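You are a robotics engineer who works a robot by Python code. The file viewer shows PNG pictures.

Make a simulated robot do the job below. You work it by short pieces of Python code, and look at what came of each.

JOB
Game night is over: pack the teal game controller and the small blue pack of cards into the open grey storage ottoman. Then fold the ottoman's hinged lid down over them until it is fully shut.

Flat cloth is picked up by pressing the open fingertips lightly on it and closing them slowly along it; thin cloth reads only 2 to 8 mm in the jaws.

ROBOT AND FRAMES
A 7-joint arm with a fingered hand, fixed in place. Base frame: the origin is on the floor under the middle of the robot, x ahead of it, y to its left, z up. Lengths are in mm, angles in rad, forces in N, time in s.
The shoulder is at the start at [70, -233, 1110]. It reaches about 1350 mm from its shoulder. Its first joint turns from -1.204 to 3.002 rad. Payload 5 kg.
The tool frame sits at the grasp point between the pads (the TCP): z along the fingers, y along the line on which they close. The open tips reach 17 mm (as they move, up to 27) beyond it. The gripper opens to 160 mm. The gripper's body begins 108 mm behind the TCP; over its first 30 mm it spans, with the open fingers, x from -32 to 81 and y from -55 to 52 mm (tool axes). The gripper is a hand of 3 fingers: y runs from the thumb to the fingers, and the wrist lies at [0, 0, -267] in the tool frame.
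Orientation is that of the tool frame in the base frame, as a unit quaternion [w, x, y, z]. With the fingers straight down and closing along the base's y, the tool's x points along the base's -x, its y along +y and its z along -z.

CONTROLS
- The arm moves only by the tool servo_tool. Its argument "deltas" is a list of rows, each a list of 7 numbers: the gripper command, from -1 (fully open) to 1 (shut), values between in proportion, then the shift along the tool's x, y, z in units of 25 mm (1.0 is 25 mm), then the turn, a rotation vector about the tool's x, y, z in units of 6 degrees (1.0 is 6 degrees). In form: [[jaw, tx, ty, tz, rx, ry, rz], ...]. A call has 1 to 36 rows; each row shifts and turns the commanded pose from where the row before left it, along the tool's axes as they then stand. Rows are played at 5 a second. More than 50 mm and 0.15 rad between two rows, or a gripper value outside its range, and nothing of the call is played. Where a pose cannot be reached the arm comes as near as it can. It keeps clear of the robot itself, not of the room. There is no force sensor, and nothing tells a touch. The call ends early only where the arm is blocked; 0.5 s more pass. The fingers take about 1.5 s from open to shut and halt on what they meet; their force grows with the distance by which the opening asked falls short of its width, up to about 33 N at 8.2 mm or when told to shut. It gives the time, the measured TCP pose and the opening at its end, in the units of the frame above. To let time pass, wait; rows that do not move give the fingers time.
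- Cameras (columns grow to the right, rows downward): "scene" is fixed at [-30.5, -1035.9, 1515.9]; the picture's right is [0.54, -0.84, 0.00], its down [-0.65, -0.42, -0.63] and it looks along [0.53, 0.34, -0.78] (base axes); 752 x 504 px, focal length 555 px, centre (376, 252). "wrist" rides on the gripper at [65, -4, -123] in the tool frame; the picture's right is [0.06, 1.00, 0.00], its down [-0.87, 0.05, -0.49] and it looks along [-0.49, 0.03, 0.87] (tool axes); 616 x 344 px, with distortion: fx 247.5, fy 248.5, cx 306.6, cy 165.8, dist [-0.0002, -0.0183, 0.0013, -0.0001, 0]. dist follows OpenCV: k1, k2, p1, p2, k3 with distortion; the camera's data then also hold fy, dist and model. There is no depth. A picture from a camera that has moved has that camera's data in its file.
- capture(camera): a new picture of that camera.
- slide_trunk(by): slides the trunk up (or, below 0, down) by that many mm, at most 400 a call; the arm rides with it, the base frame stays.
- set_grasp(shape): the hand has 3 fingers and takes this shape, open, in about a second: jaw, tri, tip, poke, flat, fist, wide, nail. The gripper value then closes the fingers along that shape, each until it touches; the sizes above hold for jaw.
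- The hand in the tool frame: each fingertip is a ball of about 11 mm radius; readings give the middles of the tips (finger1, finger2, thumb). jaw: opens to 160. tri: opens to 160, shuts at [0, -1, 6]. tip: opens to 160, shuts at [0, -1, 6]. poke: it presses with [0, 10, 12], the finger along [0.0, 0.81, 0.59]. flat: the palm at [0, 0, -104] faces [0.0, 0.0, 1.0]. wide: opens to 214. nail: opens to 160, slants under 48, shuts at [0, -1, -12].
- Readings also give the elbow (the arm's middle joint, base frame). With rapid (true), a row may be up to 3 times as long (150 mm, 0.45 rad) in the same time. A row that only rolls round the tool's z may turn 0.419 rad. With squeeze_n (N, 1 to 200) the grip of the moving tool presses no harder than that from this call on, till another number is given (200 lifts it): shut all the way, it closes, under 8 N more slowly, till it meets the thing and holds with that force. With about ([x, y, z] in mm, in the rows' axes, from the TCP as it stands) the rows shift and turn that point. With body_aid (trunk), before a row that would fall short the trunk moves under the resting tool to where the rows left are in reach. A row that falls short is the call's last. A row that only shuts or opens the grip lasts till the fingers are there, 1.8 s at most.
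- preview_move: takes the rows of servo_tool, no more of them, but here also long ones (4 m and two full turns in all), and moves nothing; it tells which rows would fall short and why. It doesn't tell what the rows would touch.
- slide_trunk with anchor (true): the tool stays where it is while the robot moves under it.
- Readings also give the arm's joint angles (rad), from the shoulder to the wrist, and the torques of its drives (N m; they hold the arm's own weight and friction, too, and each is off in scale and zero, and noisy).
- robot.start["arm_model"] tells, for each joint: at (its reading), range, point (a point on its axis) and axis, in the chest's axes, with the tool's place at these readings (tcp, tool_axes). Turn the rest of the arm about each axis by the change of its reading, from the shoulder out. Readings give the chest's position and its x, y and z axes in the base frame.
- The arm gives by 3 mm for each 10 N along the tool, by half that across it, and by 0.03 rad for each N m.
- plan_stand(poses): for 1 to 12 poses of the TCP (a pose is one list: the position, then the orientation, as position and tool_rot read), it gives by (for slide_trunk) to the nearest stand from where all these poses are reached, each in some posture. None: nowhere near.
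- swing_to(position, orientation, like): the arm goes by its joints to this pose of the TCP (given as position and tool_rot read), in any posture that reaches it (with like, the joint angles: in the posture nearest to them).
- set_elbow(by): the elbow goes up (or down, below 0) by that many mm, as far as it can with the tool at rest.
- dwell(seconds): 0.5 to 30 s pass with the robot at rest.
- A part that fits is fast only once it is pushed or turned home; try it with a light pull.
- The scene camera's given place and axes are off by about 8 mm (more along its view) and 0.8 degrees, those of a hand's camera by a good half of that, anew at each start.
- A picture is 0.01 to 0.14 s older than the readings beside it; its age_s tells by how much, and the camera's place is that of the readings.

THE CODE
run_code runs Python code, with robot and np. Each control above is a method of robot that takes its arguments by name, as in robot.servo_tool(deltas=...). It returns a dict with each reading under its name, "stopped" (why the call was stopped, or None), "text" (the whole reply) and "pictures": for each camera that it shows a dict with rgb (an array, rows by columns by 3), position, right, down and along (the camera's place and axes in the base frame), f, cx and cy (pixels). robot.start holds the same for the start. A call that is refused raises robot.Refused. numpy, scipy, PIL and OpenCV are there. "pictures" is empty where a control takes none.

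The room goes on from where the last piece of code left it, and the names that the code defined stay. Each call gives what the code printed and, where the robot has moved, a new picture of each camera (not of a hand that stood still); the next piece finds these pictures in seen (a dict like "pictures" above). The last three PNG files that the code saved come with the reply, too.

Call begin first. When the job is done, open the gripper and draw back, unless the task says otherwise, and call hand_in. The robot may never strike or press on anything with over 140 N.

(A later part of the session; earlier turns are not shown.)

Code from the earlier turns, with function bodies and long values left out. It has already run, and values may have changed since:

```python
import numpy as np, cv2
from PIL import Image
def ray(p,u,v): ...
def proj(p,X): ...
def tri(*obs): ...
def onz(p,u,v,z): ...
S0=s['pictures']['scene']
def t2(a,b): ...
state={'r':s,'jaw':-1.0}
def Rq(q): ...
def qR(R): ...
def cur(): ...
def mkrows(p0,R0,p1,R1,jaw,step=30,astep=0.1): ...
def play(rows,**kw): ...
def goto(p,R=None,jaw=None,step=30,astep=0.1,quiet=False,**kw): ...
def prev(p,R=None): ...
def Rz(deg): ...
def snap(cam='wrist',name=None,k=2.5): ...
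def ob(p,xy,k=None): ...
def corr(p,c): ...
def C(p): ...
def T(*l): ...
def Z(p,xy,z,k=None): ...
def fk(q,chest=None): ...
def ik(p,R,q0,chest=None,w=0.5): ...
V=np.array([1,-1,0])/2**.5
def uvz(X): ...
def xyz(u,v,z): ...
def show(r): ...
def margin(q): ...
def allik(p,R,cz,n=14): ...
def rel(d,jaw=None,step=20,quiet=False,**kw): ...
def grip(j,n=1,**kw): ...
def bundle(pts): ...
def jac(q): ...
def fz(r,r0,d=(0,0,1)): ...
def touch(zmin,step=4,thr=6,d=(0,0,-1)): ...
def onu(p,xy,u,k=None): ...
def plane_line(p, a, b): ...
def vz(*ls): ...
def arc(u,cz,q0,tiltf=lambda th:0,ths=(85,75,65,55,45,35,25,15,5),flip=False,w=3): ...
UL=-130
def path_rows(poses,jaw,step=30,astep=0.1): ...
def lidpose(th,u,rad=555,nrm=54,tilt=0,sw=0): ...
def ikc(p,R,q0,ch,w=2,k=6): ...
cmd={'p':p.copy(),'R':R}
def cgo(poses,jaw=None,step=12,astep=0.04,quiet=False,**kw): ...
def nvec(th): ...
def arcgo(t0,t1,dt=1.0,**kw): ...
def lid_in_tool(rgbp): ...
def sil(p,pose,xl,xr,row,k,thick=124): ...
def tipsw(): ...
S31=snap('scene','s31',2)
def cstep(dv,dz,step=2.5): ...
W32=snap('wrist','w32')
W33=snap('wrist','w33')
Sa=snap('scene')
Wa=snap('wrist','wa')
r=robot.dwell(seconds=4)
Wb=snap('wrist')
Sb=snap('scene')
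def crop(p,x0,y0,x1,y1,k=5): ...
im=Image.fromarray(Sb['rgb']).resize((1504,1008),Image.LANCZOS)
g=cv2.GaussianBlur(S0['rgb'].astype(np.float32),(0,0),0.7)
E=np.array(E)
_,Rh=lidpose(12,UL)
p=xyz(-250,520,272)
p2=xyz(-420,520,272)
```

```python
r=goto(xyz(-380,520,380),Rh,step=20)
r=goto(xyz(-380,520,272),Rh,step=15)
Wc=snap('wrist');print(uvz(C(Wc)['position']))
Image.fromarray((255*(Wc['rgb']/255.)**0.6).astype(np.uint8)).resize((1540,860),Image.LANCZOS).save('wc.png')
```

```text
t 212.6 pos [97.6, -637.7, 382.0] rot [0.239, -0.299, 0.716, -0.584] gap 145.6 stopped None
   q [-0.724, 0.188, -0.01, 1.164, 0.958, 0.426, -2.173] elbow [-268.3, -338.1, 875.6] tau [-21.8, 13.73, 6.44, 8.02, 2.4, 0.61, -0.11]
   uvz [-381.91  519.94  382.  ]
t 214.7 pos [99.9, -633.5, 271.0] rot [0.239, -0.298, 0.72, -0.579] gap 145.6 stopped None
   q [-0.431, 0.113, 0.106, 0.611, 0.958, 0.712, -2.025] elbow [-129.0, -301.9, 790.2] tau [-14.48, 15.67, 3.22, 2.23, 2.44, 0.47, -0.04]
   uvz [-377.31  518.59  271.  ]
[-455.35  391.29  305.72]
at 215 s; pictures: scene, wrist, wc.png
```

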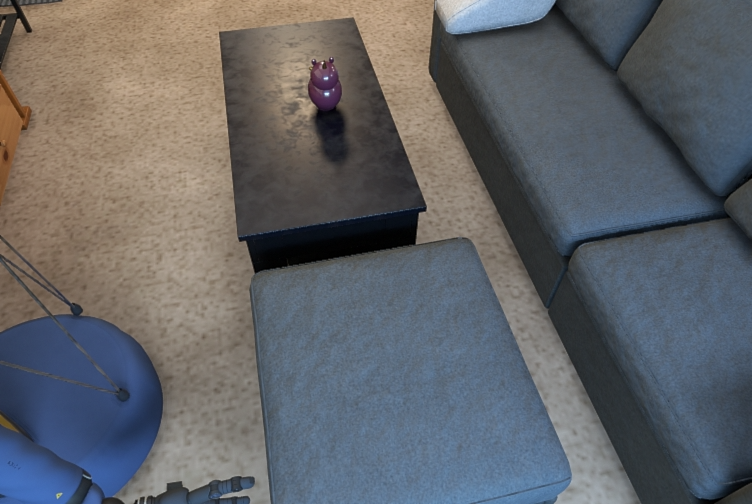

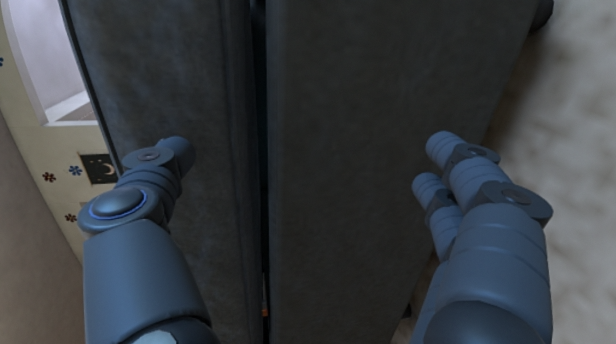

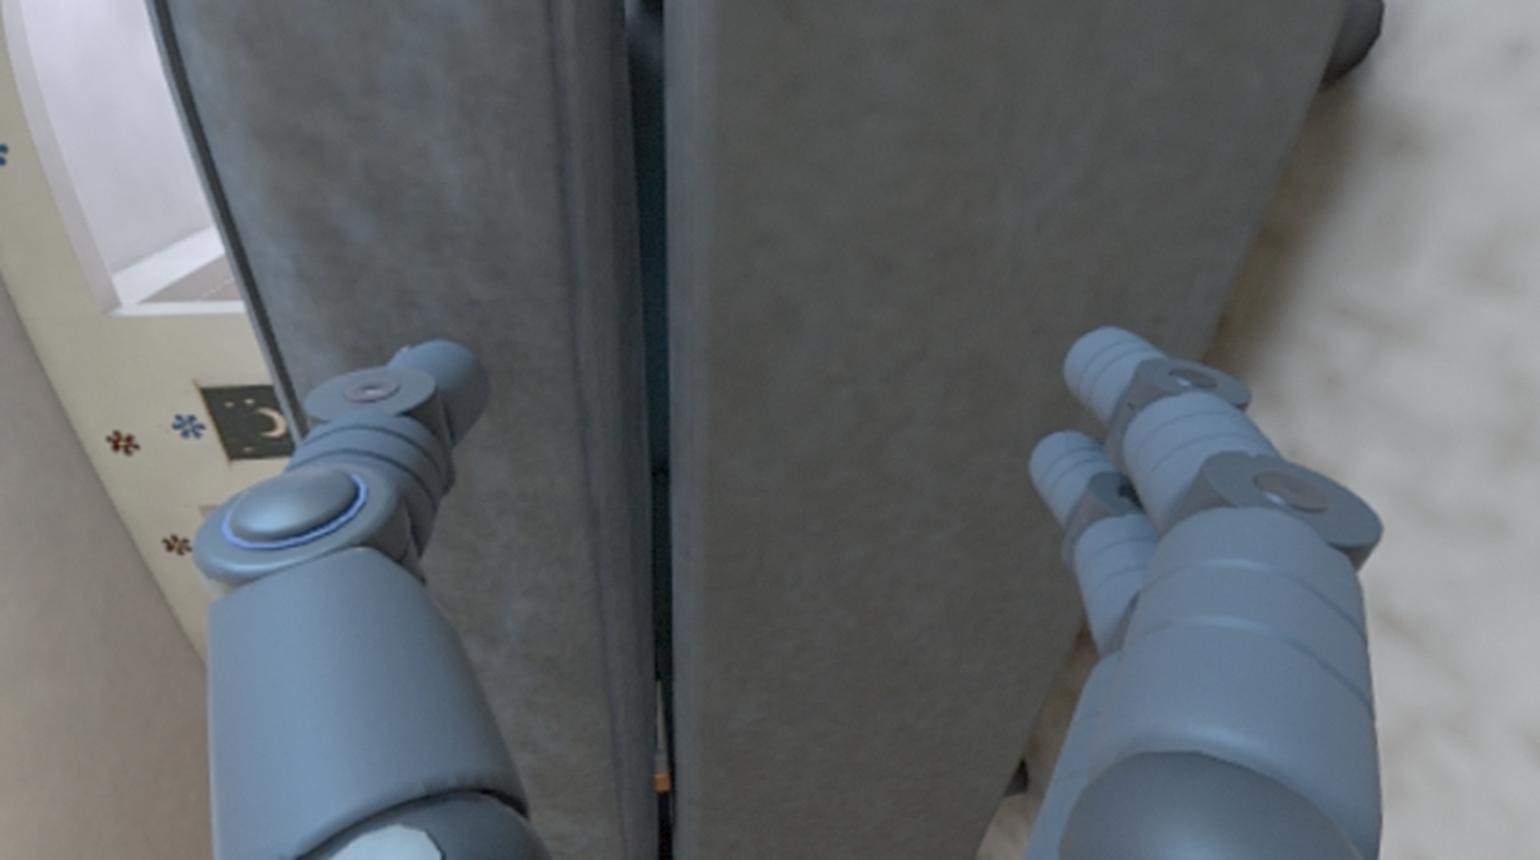

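```python
p=xyz(-570,520,264)
print(prev(p,Rh))
r=robot.slide_trunk(by=-60,anchor=True);state['r']=r;show(r)
t=prev(p,Rh);print(t)
if t.startswith('every'):
    r=goto(p,Rh,step=15)
Wd=snap('wrist');print(uvz(C(Wd)['position']))
Image.fromarray((255*(Wd['rgb']/255.)**0.6).astype(np.uint8)).resize((1540,860),Image.LANCZOS).save('wd.png')
```

```text
would fall short: row 5 (row 5: the arm is stretched; short by 20.0 mm and 0.0 rad; the last pose is in reach with the trunk moved by -100.0 mm; with body_aid the robot looks for a place from which the rows are in reach)
fingertips at the last pose, as now bent (base frame): [[-54.0, -774.0, 182.0], [-32.0, -754.0, 182.0], [-20.0, -787.0, 345.0]]
t 216.2 pos [99.9, -633.4, 271.5] rot [0.238, -0.297, 0.72, -0.58] gap 145.6 stopped None
   q [-0.618, 0.154, 0.016, 0.965, 0.949, 0.513, -2.117] elbow [-219.2, -319.4, 777.3] tau [-18.71, 15.81, 4.33, 6.64, 2.63, 0.78, -0.12]
   uvz [-377.24  518.52  271.5 ]
every row is in reach
fingertips at the last pose, as now bent (base frame): [[-54.0, -775.0, 181.0], [-32.0, -754.0, 181.0], [-20.0, -788.0, 345.0]]
t 219.7 pos [-35.6, -774.4, 265.1] rot [0.24, -0.296, 0.718, -0.583] gap 145.6 stopped None
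   q [-0.511, 0.225, 0.278, 0.489, 0.881, 0.878, -1.878] elbow [-161.9, -368.0, 757.7] tau [-18.69, 26.6, 6.97, -1.26, 2.5, 0.42, 0.01]
   uvz [-572.76  522.41  265.1 ]
[-649.01  393.99  298.95]
at 220 s; pictures: scene, wrist, wd.png
```

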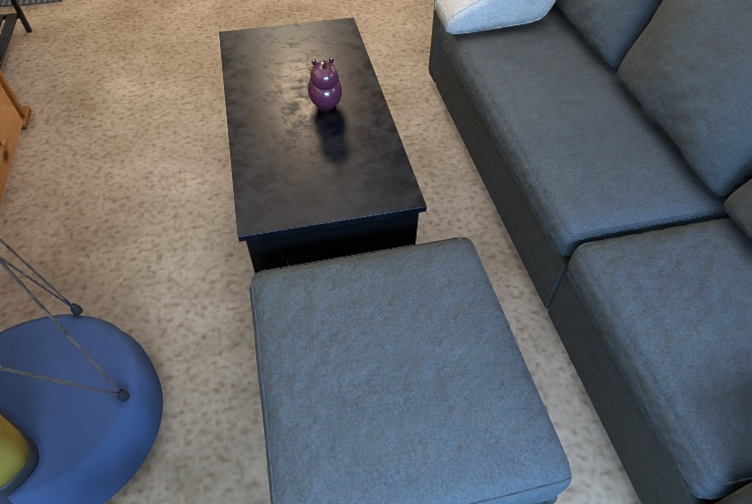

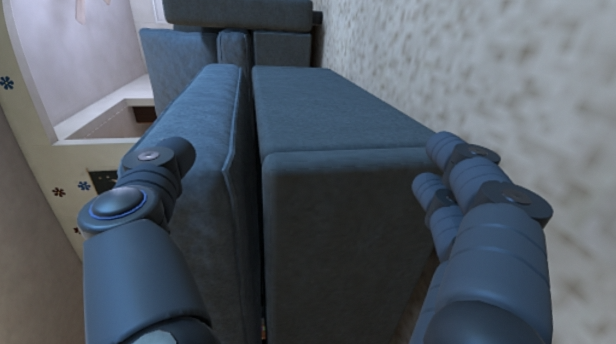

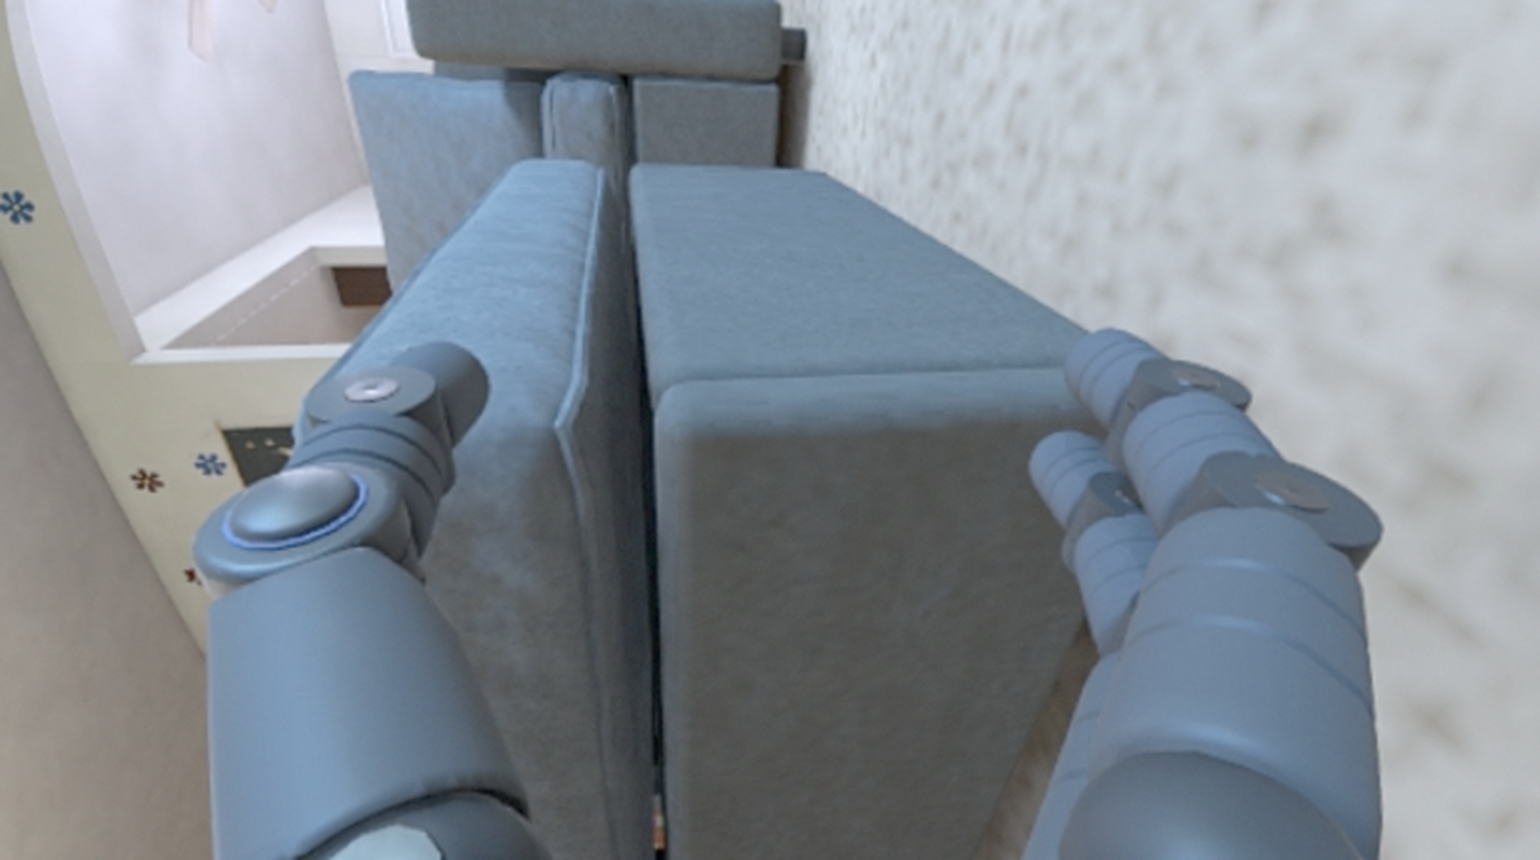

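```python
def onv(p,xy,v,k=None):
    p,a,b=ob(p,xy,k);o,d=ray(C(p),a,b);return uvz(o+d*(v-o@V)/(d@V))
for n,c,v in [('seam front',(562,427),598),('seam near front',(582,378),640),('seam back',(601,175),1150),('rim front',(659,405),615),('rim back',(630,178),1150),('lid top back',(515,163),1150),('lid top front',(300,425),598)]:
    print(n,onv(Wd,c,v),onu(Wd,c,-525))
```

```text
seam front [-526.94  598.    325.33] [-525.    601.24  325.75]
seam near front [-525.58  640.    320.37] [-525.    641.16  320.47]
seam back [-522.47 1150.    324.45] [-525.   1134.91  323.94]
rim front [-524.9   615.    289.32] [-525.    614.82  289.32]
rim back [-520.27 1150.    292.69] [-525.   1122.21  292.92]
lid top back [-532.08 1150.    414.44] [-525.   1195.74  421.42]
lid top front [-532.65  598.    409.3 ] [-525.    611.42  416.56]
at 220 s; pictures: none, as the robot has not moved
```

```python
r=goto(xyz(-420,510,400),Rh,step=20,quiet=True)
_,Rp=lidpose(35,UL)
print(prev(xyz(-300,520,600),Rp))
r=goto(xyz(-300,520,600),Rp,step=20)
r=grip(0.9,squeeze_n=20)
print(prev(xyz(-250,665,480),Rp))
r=goto(xyz(-250,665,560),Rp,step=20,quiet=True)
r=goto(xyz(-250,665,470),Rp,step=15)
Sp0=snap('scene')
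print(tipsw())
```

```text
every row is in reach
fingertips at the last pose, as now bent (base frame): [[114.0, -560.0, 530.0], [136.0, -540.0, 529.0], [191.0, -617.0, 668.0]]
t 225.9 pos [155.6, -580.2, 599.6] rot [0.177, -0.34, 0.819, -0.426] gap 145.6 stopped None
   q [-1.157, 0.798, -0.34, 2.217, 1.25, -0.487, -2.403] elbow [-286.1, -627.7, 1059.8] tau [-20.44, 16.69, 2.56, 15.72, 1.85, 0.73, -0.03]
   uvz [-300.24  520.29  599.6 ]
t 228.8 pos [155.7, -580.4, 599.7] rot [0.177, -0.34, 0.819, -0.426] gap 8.3 stopped None
   q [-1.157, 0.799, -0.34, 2.217, 1.248, -0.489, -2.402] elbow [-286.1, -627.7, 1059.8] tau [-20.63, 16.89, 2.94, 17.07, 1.81, 0.75, -0.08]
   uvz [-300.31  520.5   599.7 ]
   tips [[14.9, 11.4, 4.8], [-14.7, 11.2, 4.9], [0.1, -14.0, 4.6]]
every row is in reach
fingertips at the last pose, as now bent (base frame): [[280.0, -655.0, 470.0], [302.0, -634.0, 471.0], [301.0, -654.0, 492.0]]
t 233.2 pos [293.3, -645.8, 469.6] rot [0.179, -0.34, 0.818, -0.428] gap 9.1 stopped None
   q [-0.805, 0.806, -0.354, 1.881, 0.97, -0.607, -2.192] elbow [-193.2, -630.9, 950.3] tau [-11.48, 32.68, 10.45, 14.56, 1.83, 0.52, 0.06]
   uvz [-249.26  664.04  469.6 ]
[[-264.04  660.24  454.36]
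 [-234.44  660.11  454.19]
 [-249.33  676.14  480.56]]
at 233 s; pictures: scene, wrist
```

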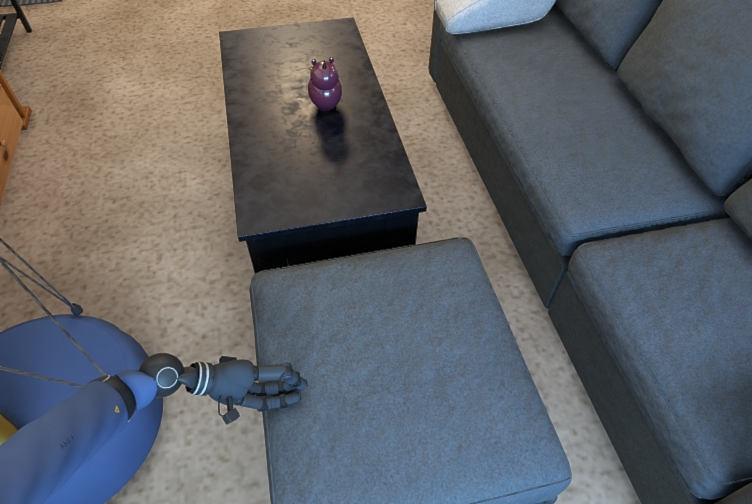

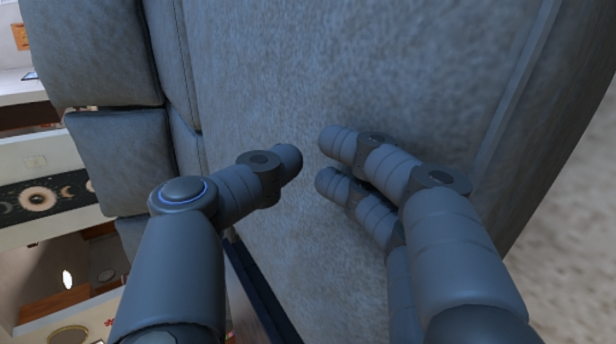

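```python
r0=state['r']
for i in range(14):
    r=rel([0,0,-3],quiet=True);f=fz(r,r0);print(r['position'],tipsw()[0],'F %.1f'%f,r['joint torques'])
    if f>15 or r['stopped']: break
Sp1=snap('scene')
r=rel([0,0,60],step=12)
Sp2=snap('scene')
Image.fromarray(np.hstack([crop(p,235,240,305,330) for p in (Sb,Sp0,Sp1,Sp2)])).save('cmp.png')
for p in (Sp0,Sp1,Sp2):
    a=cv2.cvtColor(Sb['rgb'][255:320,258:340],cv2.COLOR_RGB2GRAY).astype(np.float32);b=cv2.cvtColor(p['rgb'][255:320,258:340],cv2.COLOR_RGB2GRAY).astype(np.float32)
    print(cv2.phaseCorrelate(a,b))
```

```text
[292.6, -647.2, 468.1] [-265.53  660.74  452.86] F 0.7 [-11.07, 32.94, 8.74, 15.03, 1.98, 0.57, -0.14]
[291.3, -646.3, 463.9] [-265.78  659.05  448.66] F 0.5 [-11.95, 33.25, 9.55, 14.77, 1.87, 0.43, 0.01]
[291.8, -645.6, 461.9] [-264.96  660.84  449.02] F 5.7 [-12.1, 30.84, 7.98, 12.49, 1.23, 0.11, 0.11]
[291.8, -645.7, 461.5] [-265.42  660.4   448.46] F 8.2 [-10.79, 30.0, 6.28, 11.46, 0.5, 0.06, 0.09]
[292.5, -645.6, 460.6] [-264.91  660.73  447.64] F 15.4 [-11.59, 27.6, 4.02, 7.99, -0.58, -0.2, 0.07]
t 238.1 pos [292.0, -645.5, 517.0] rot [0.178, -0.34, 0.819, -0.426] gap 9.1 stopped None
   q [-0.873, 0.852, -0.312, 1.991, 1.009, -0.656, -2.229] elbow [-198.3, -645.1, 982.8] tau [-12.28, 29.44, 8.84, 14.72, 2.19, 0.61, -0.16]
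   uvz [-249.96  662.91  517.  ]
((-0.01717979552454807, -0.03161720468067841), 0.9811889305526827)
((0.005913656359915365, -0.042066603538792435), 0.9738345325728993)
((-0.05218447056886788, -0.005176772911049454), 0.9770772922186204)
at 238 s; pictures: scene, wrist, cmp.png
```

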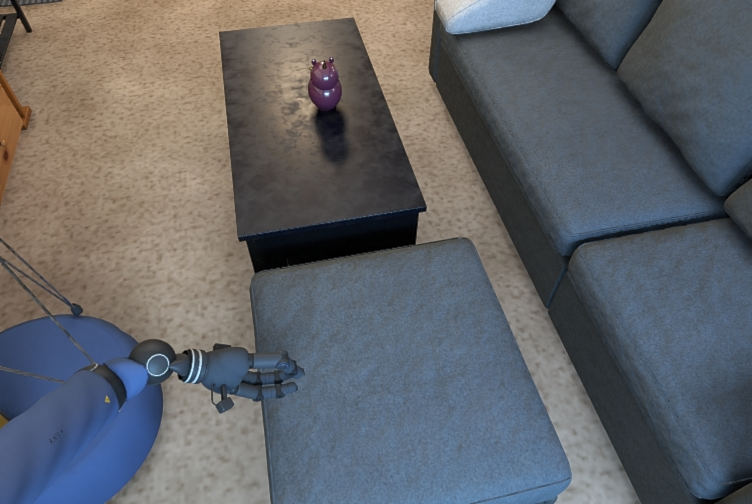

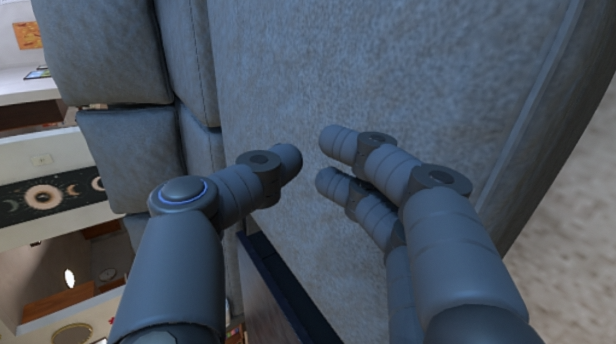

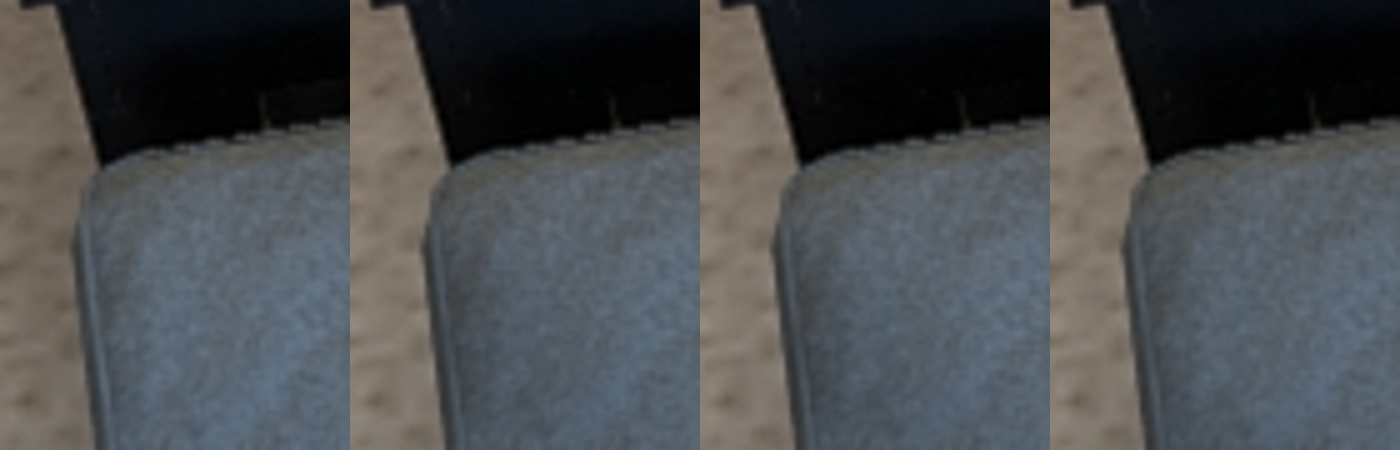

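```python
p=xyz(-200,700,760);_,Rf=lidpose(45,UL)
t=prev(p,Rf);print(t)
r=rel([0,0,80],step=20,quiet=True)
r=goto(p if t.startswith('every') else xyz(-250,663,660),Rf if t.startswith('every') else Rp,step=20)
r=grip(-1,squeeze_n=200)
r=robot.dwell(seconds=2);state['r']=r
Sf=snap('scene','sf',2)
a=cv2.cvtColor(S0['rgb'][50:120,300:350],cv2.COLOR_RGB2GRAY).astype(np.float32);b=cv2.cvtColor(Sf['rgb'][50:120,300:350],cv2.COLOR_RGB2GRAY).astype(np.float32);print('figurine shift',cv2.phaseCorrelate(a,b))
```

```text
every row is in reach
fingertips at the last pose, as now bent (base frame): [[339.0, -643.0, 744.0], [360.0, -622.0, 743.0], [364.0, -646.0, 767.0]]
t 242.9 pos [354.5, -638.4, 760.1] rot [0.144, -0.35, 0.855, -0.354] gap 9.1 stopped None
   q [-0.995, 1.95, -0.632, 2.464, 1.274, -1.161, -1.534] elbow [244.3, -765.1, 1332.2] tau [11.59, 31.52, 1.18, 10.29, 1.78, -0.13, 0.15]
   uvz [-200.75  702.09  760.1 ]
t 244.6 pos [354.7, -638.3, 759.8] rot [0.145, -0.351, 0.855, -0.353] gap 160.0 stopped None
   q [-0.995, 1.944, -0.628, 2.464, 1.276, -1.161, -1.543] elbow [240.1, -761.9, 1327.7] tau [10.55, 31.56, 1.21, 10.17, 1.81, -0.05, -0.05]
   uvz [-200.54  702.16  759.8 ]
   tips [[15.1, 91.8, 6.9], [-15.0, 90.6, 7.0], [0.2, -92.6, 4.3]]
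figurine shift ((0.10717752781661005, 0.123299795817573), 0.7414090457227495)
at 247 s; pictures: scene, wrist, sf.png
```

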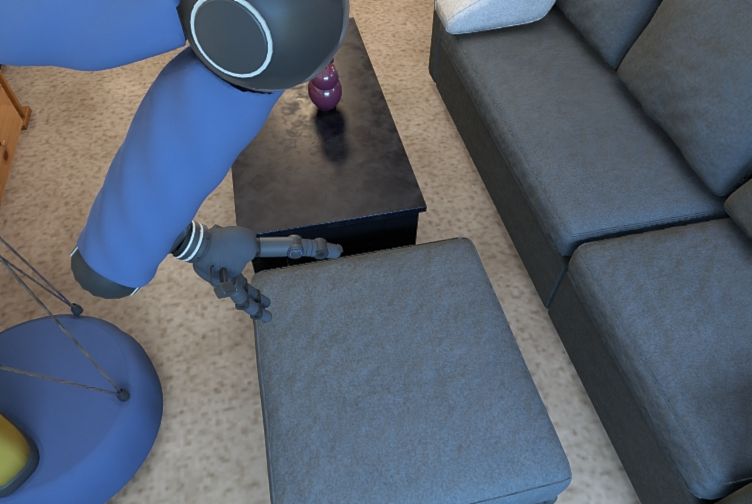

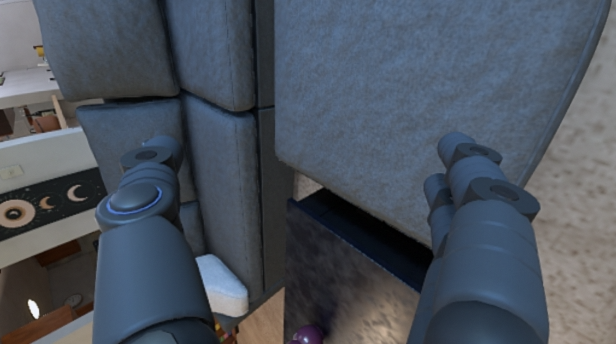

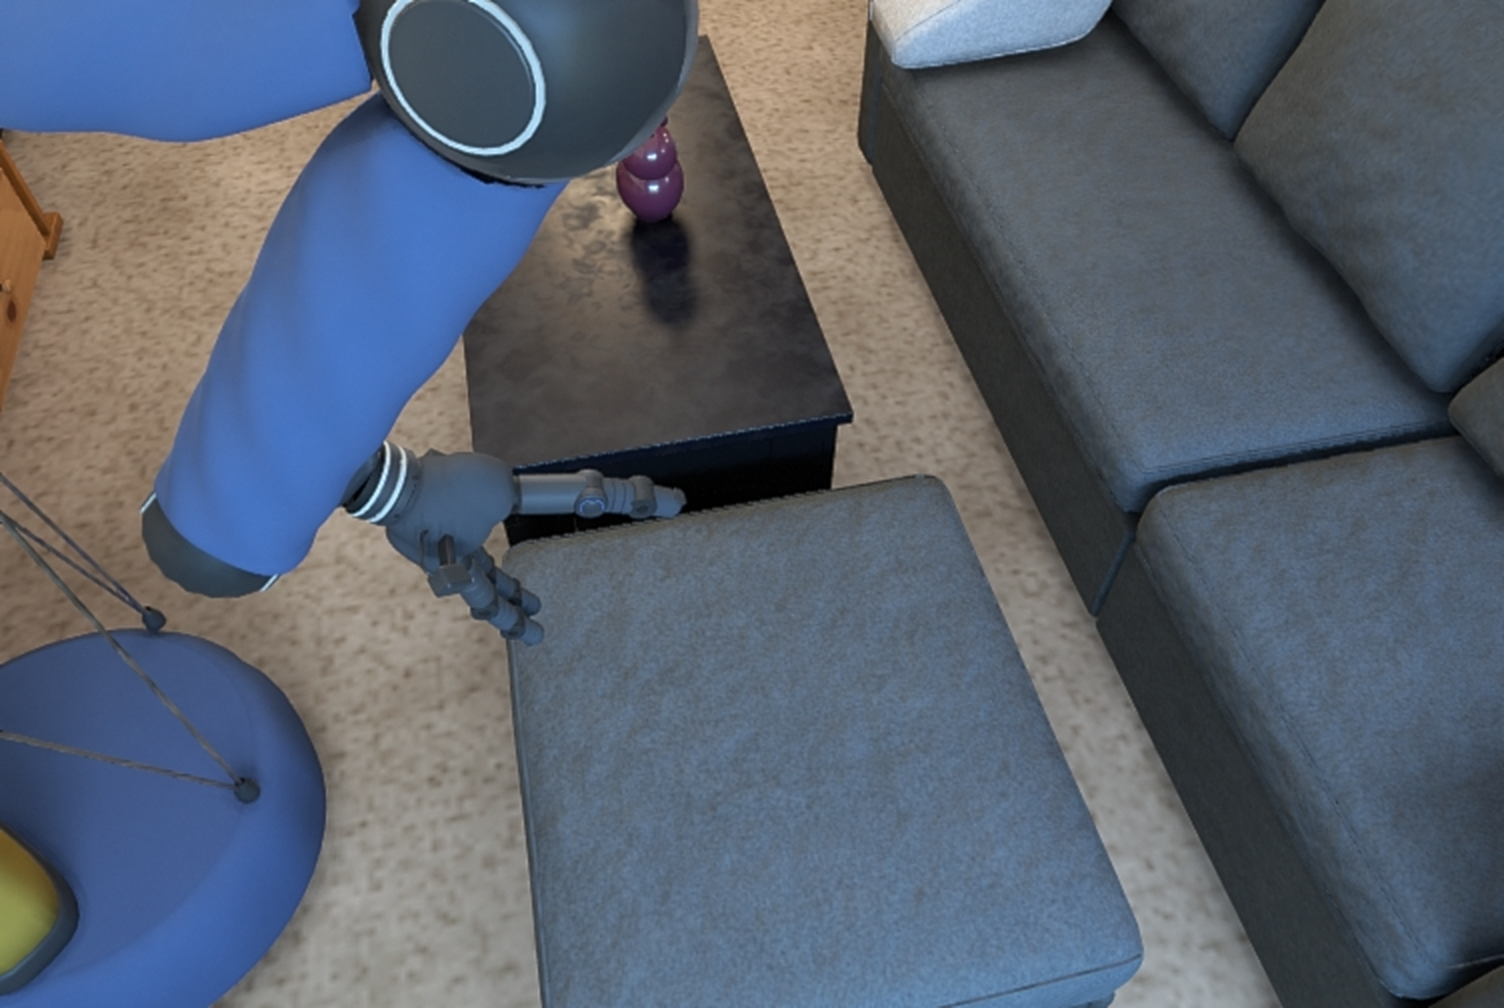

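Request:
hand_in()

```text
Handed in.
```

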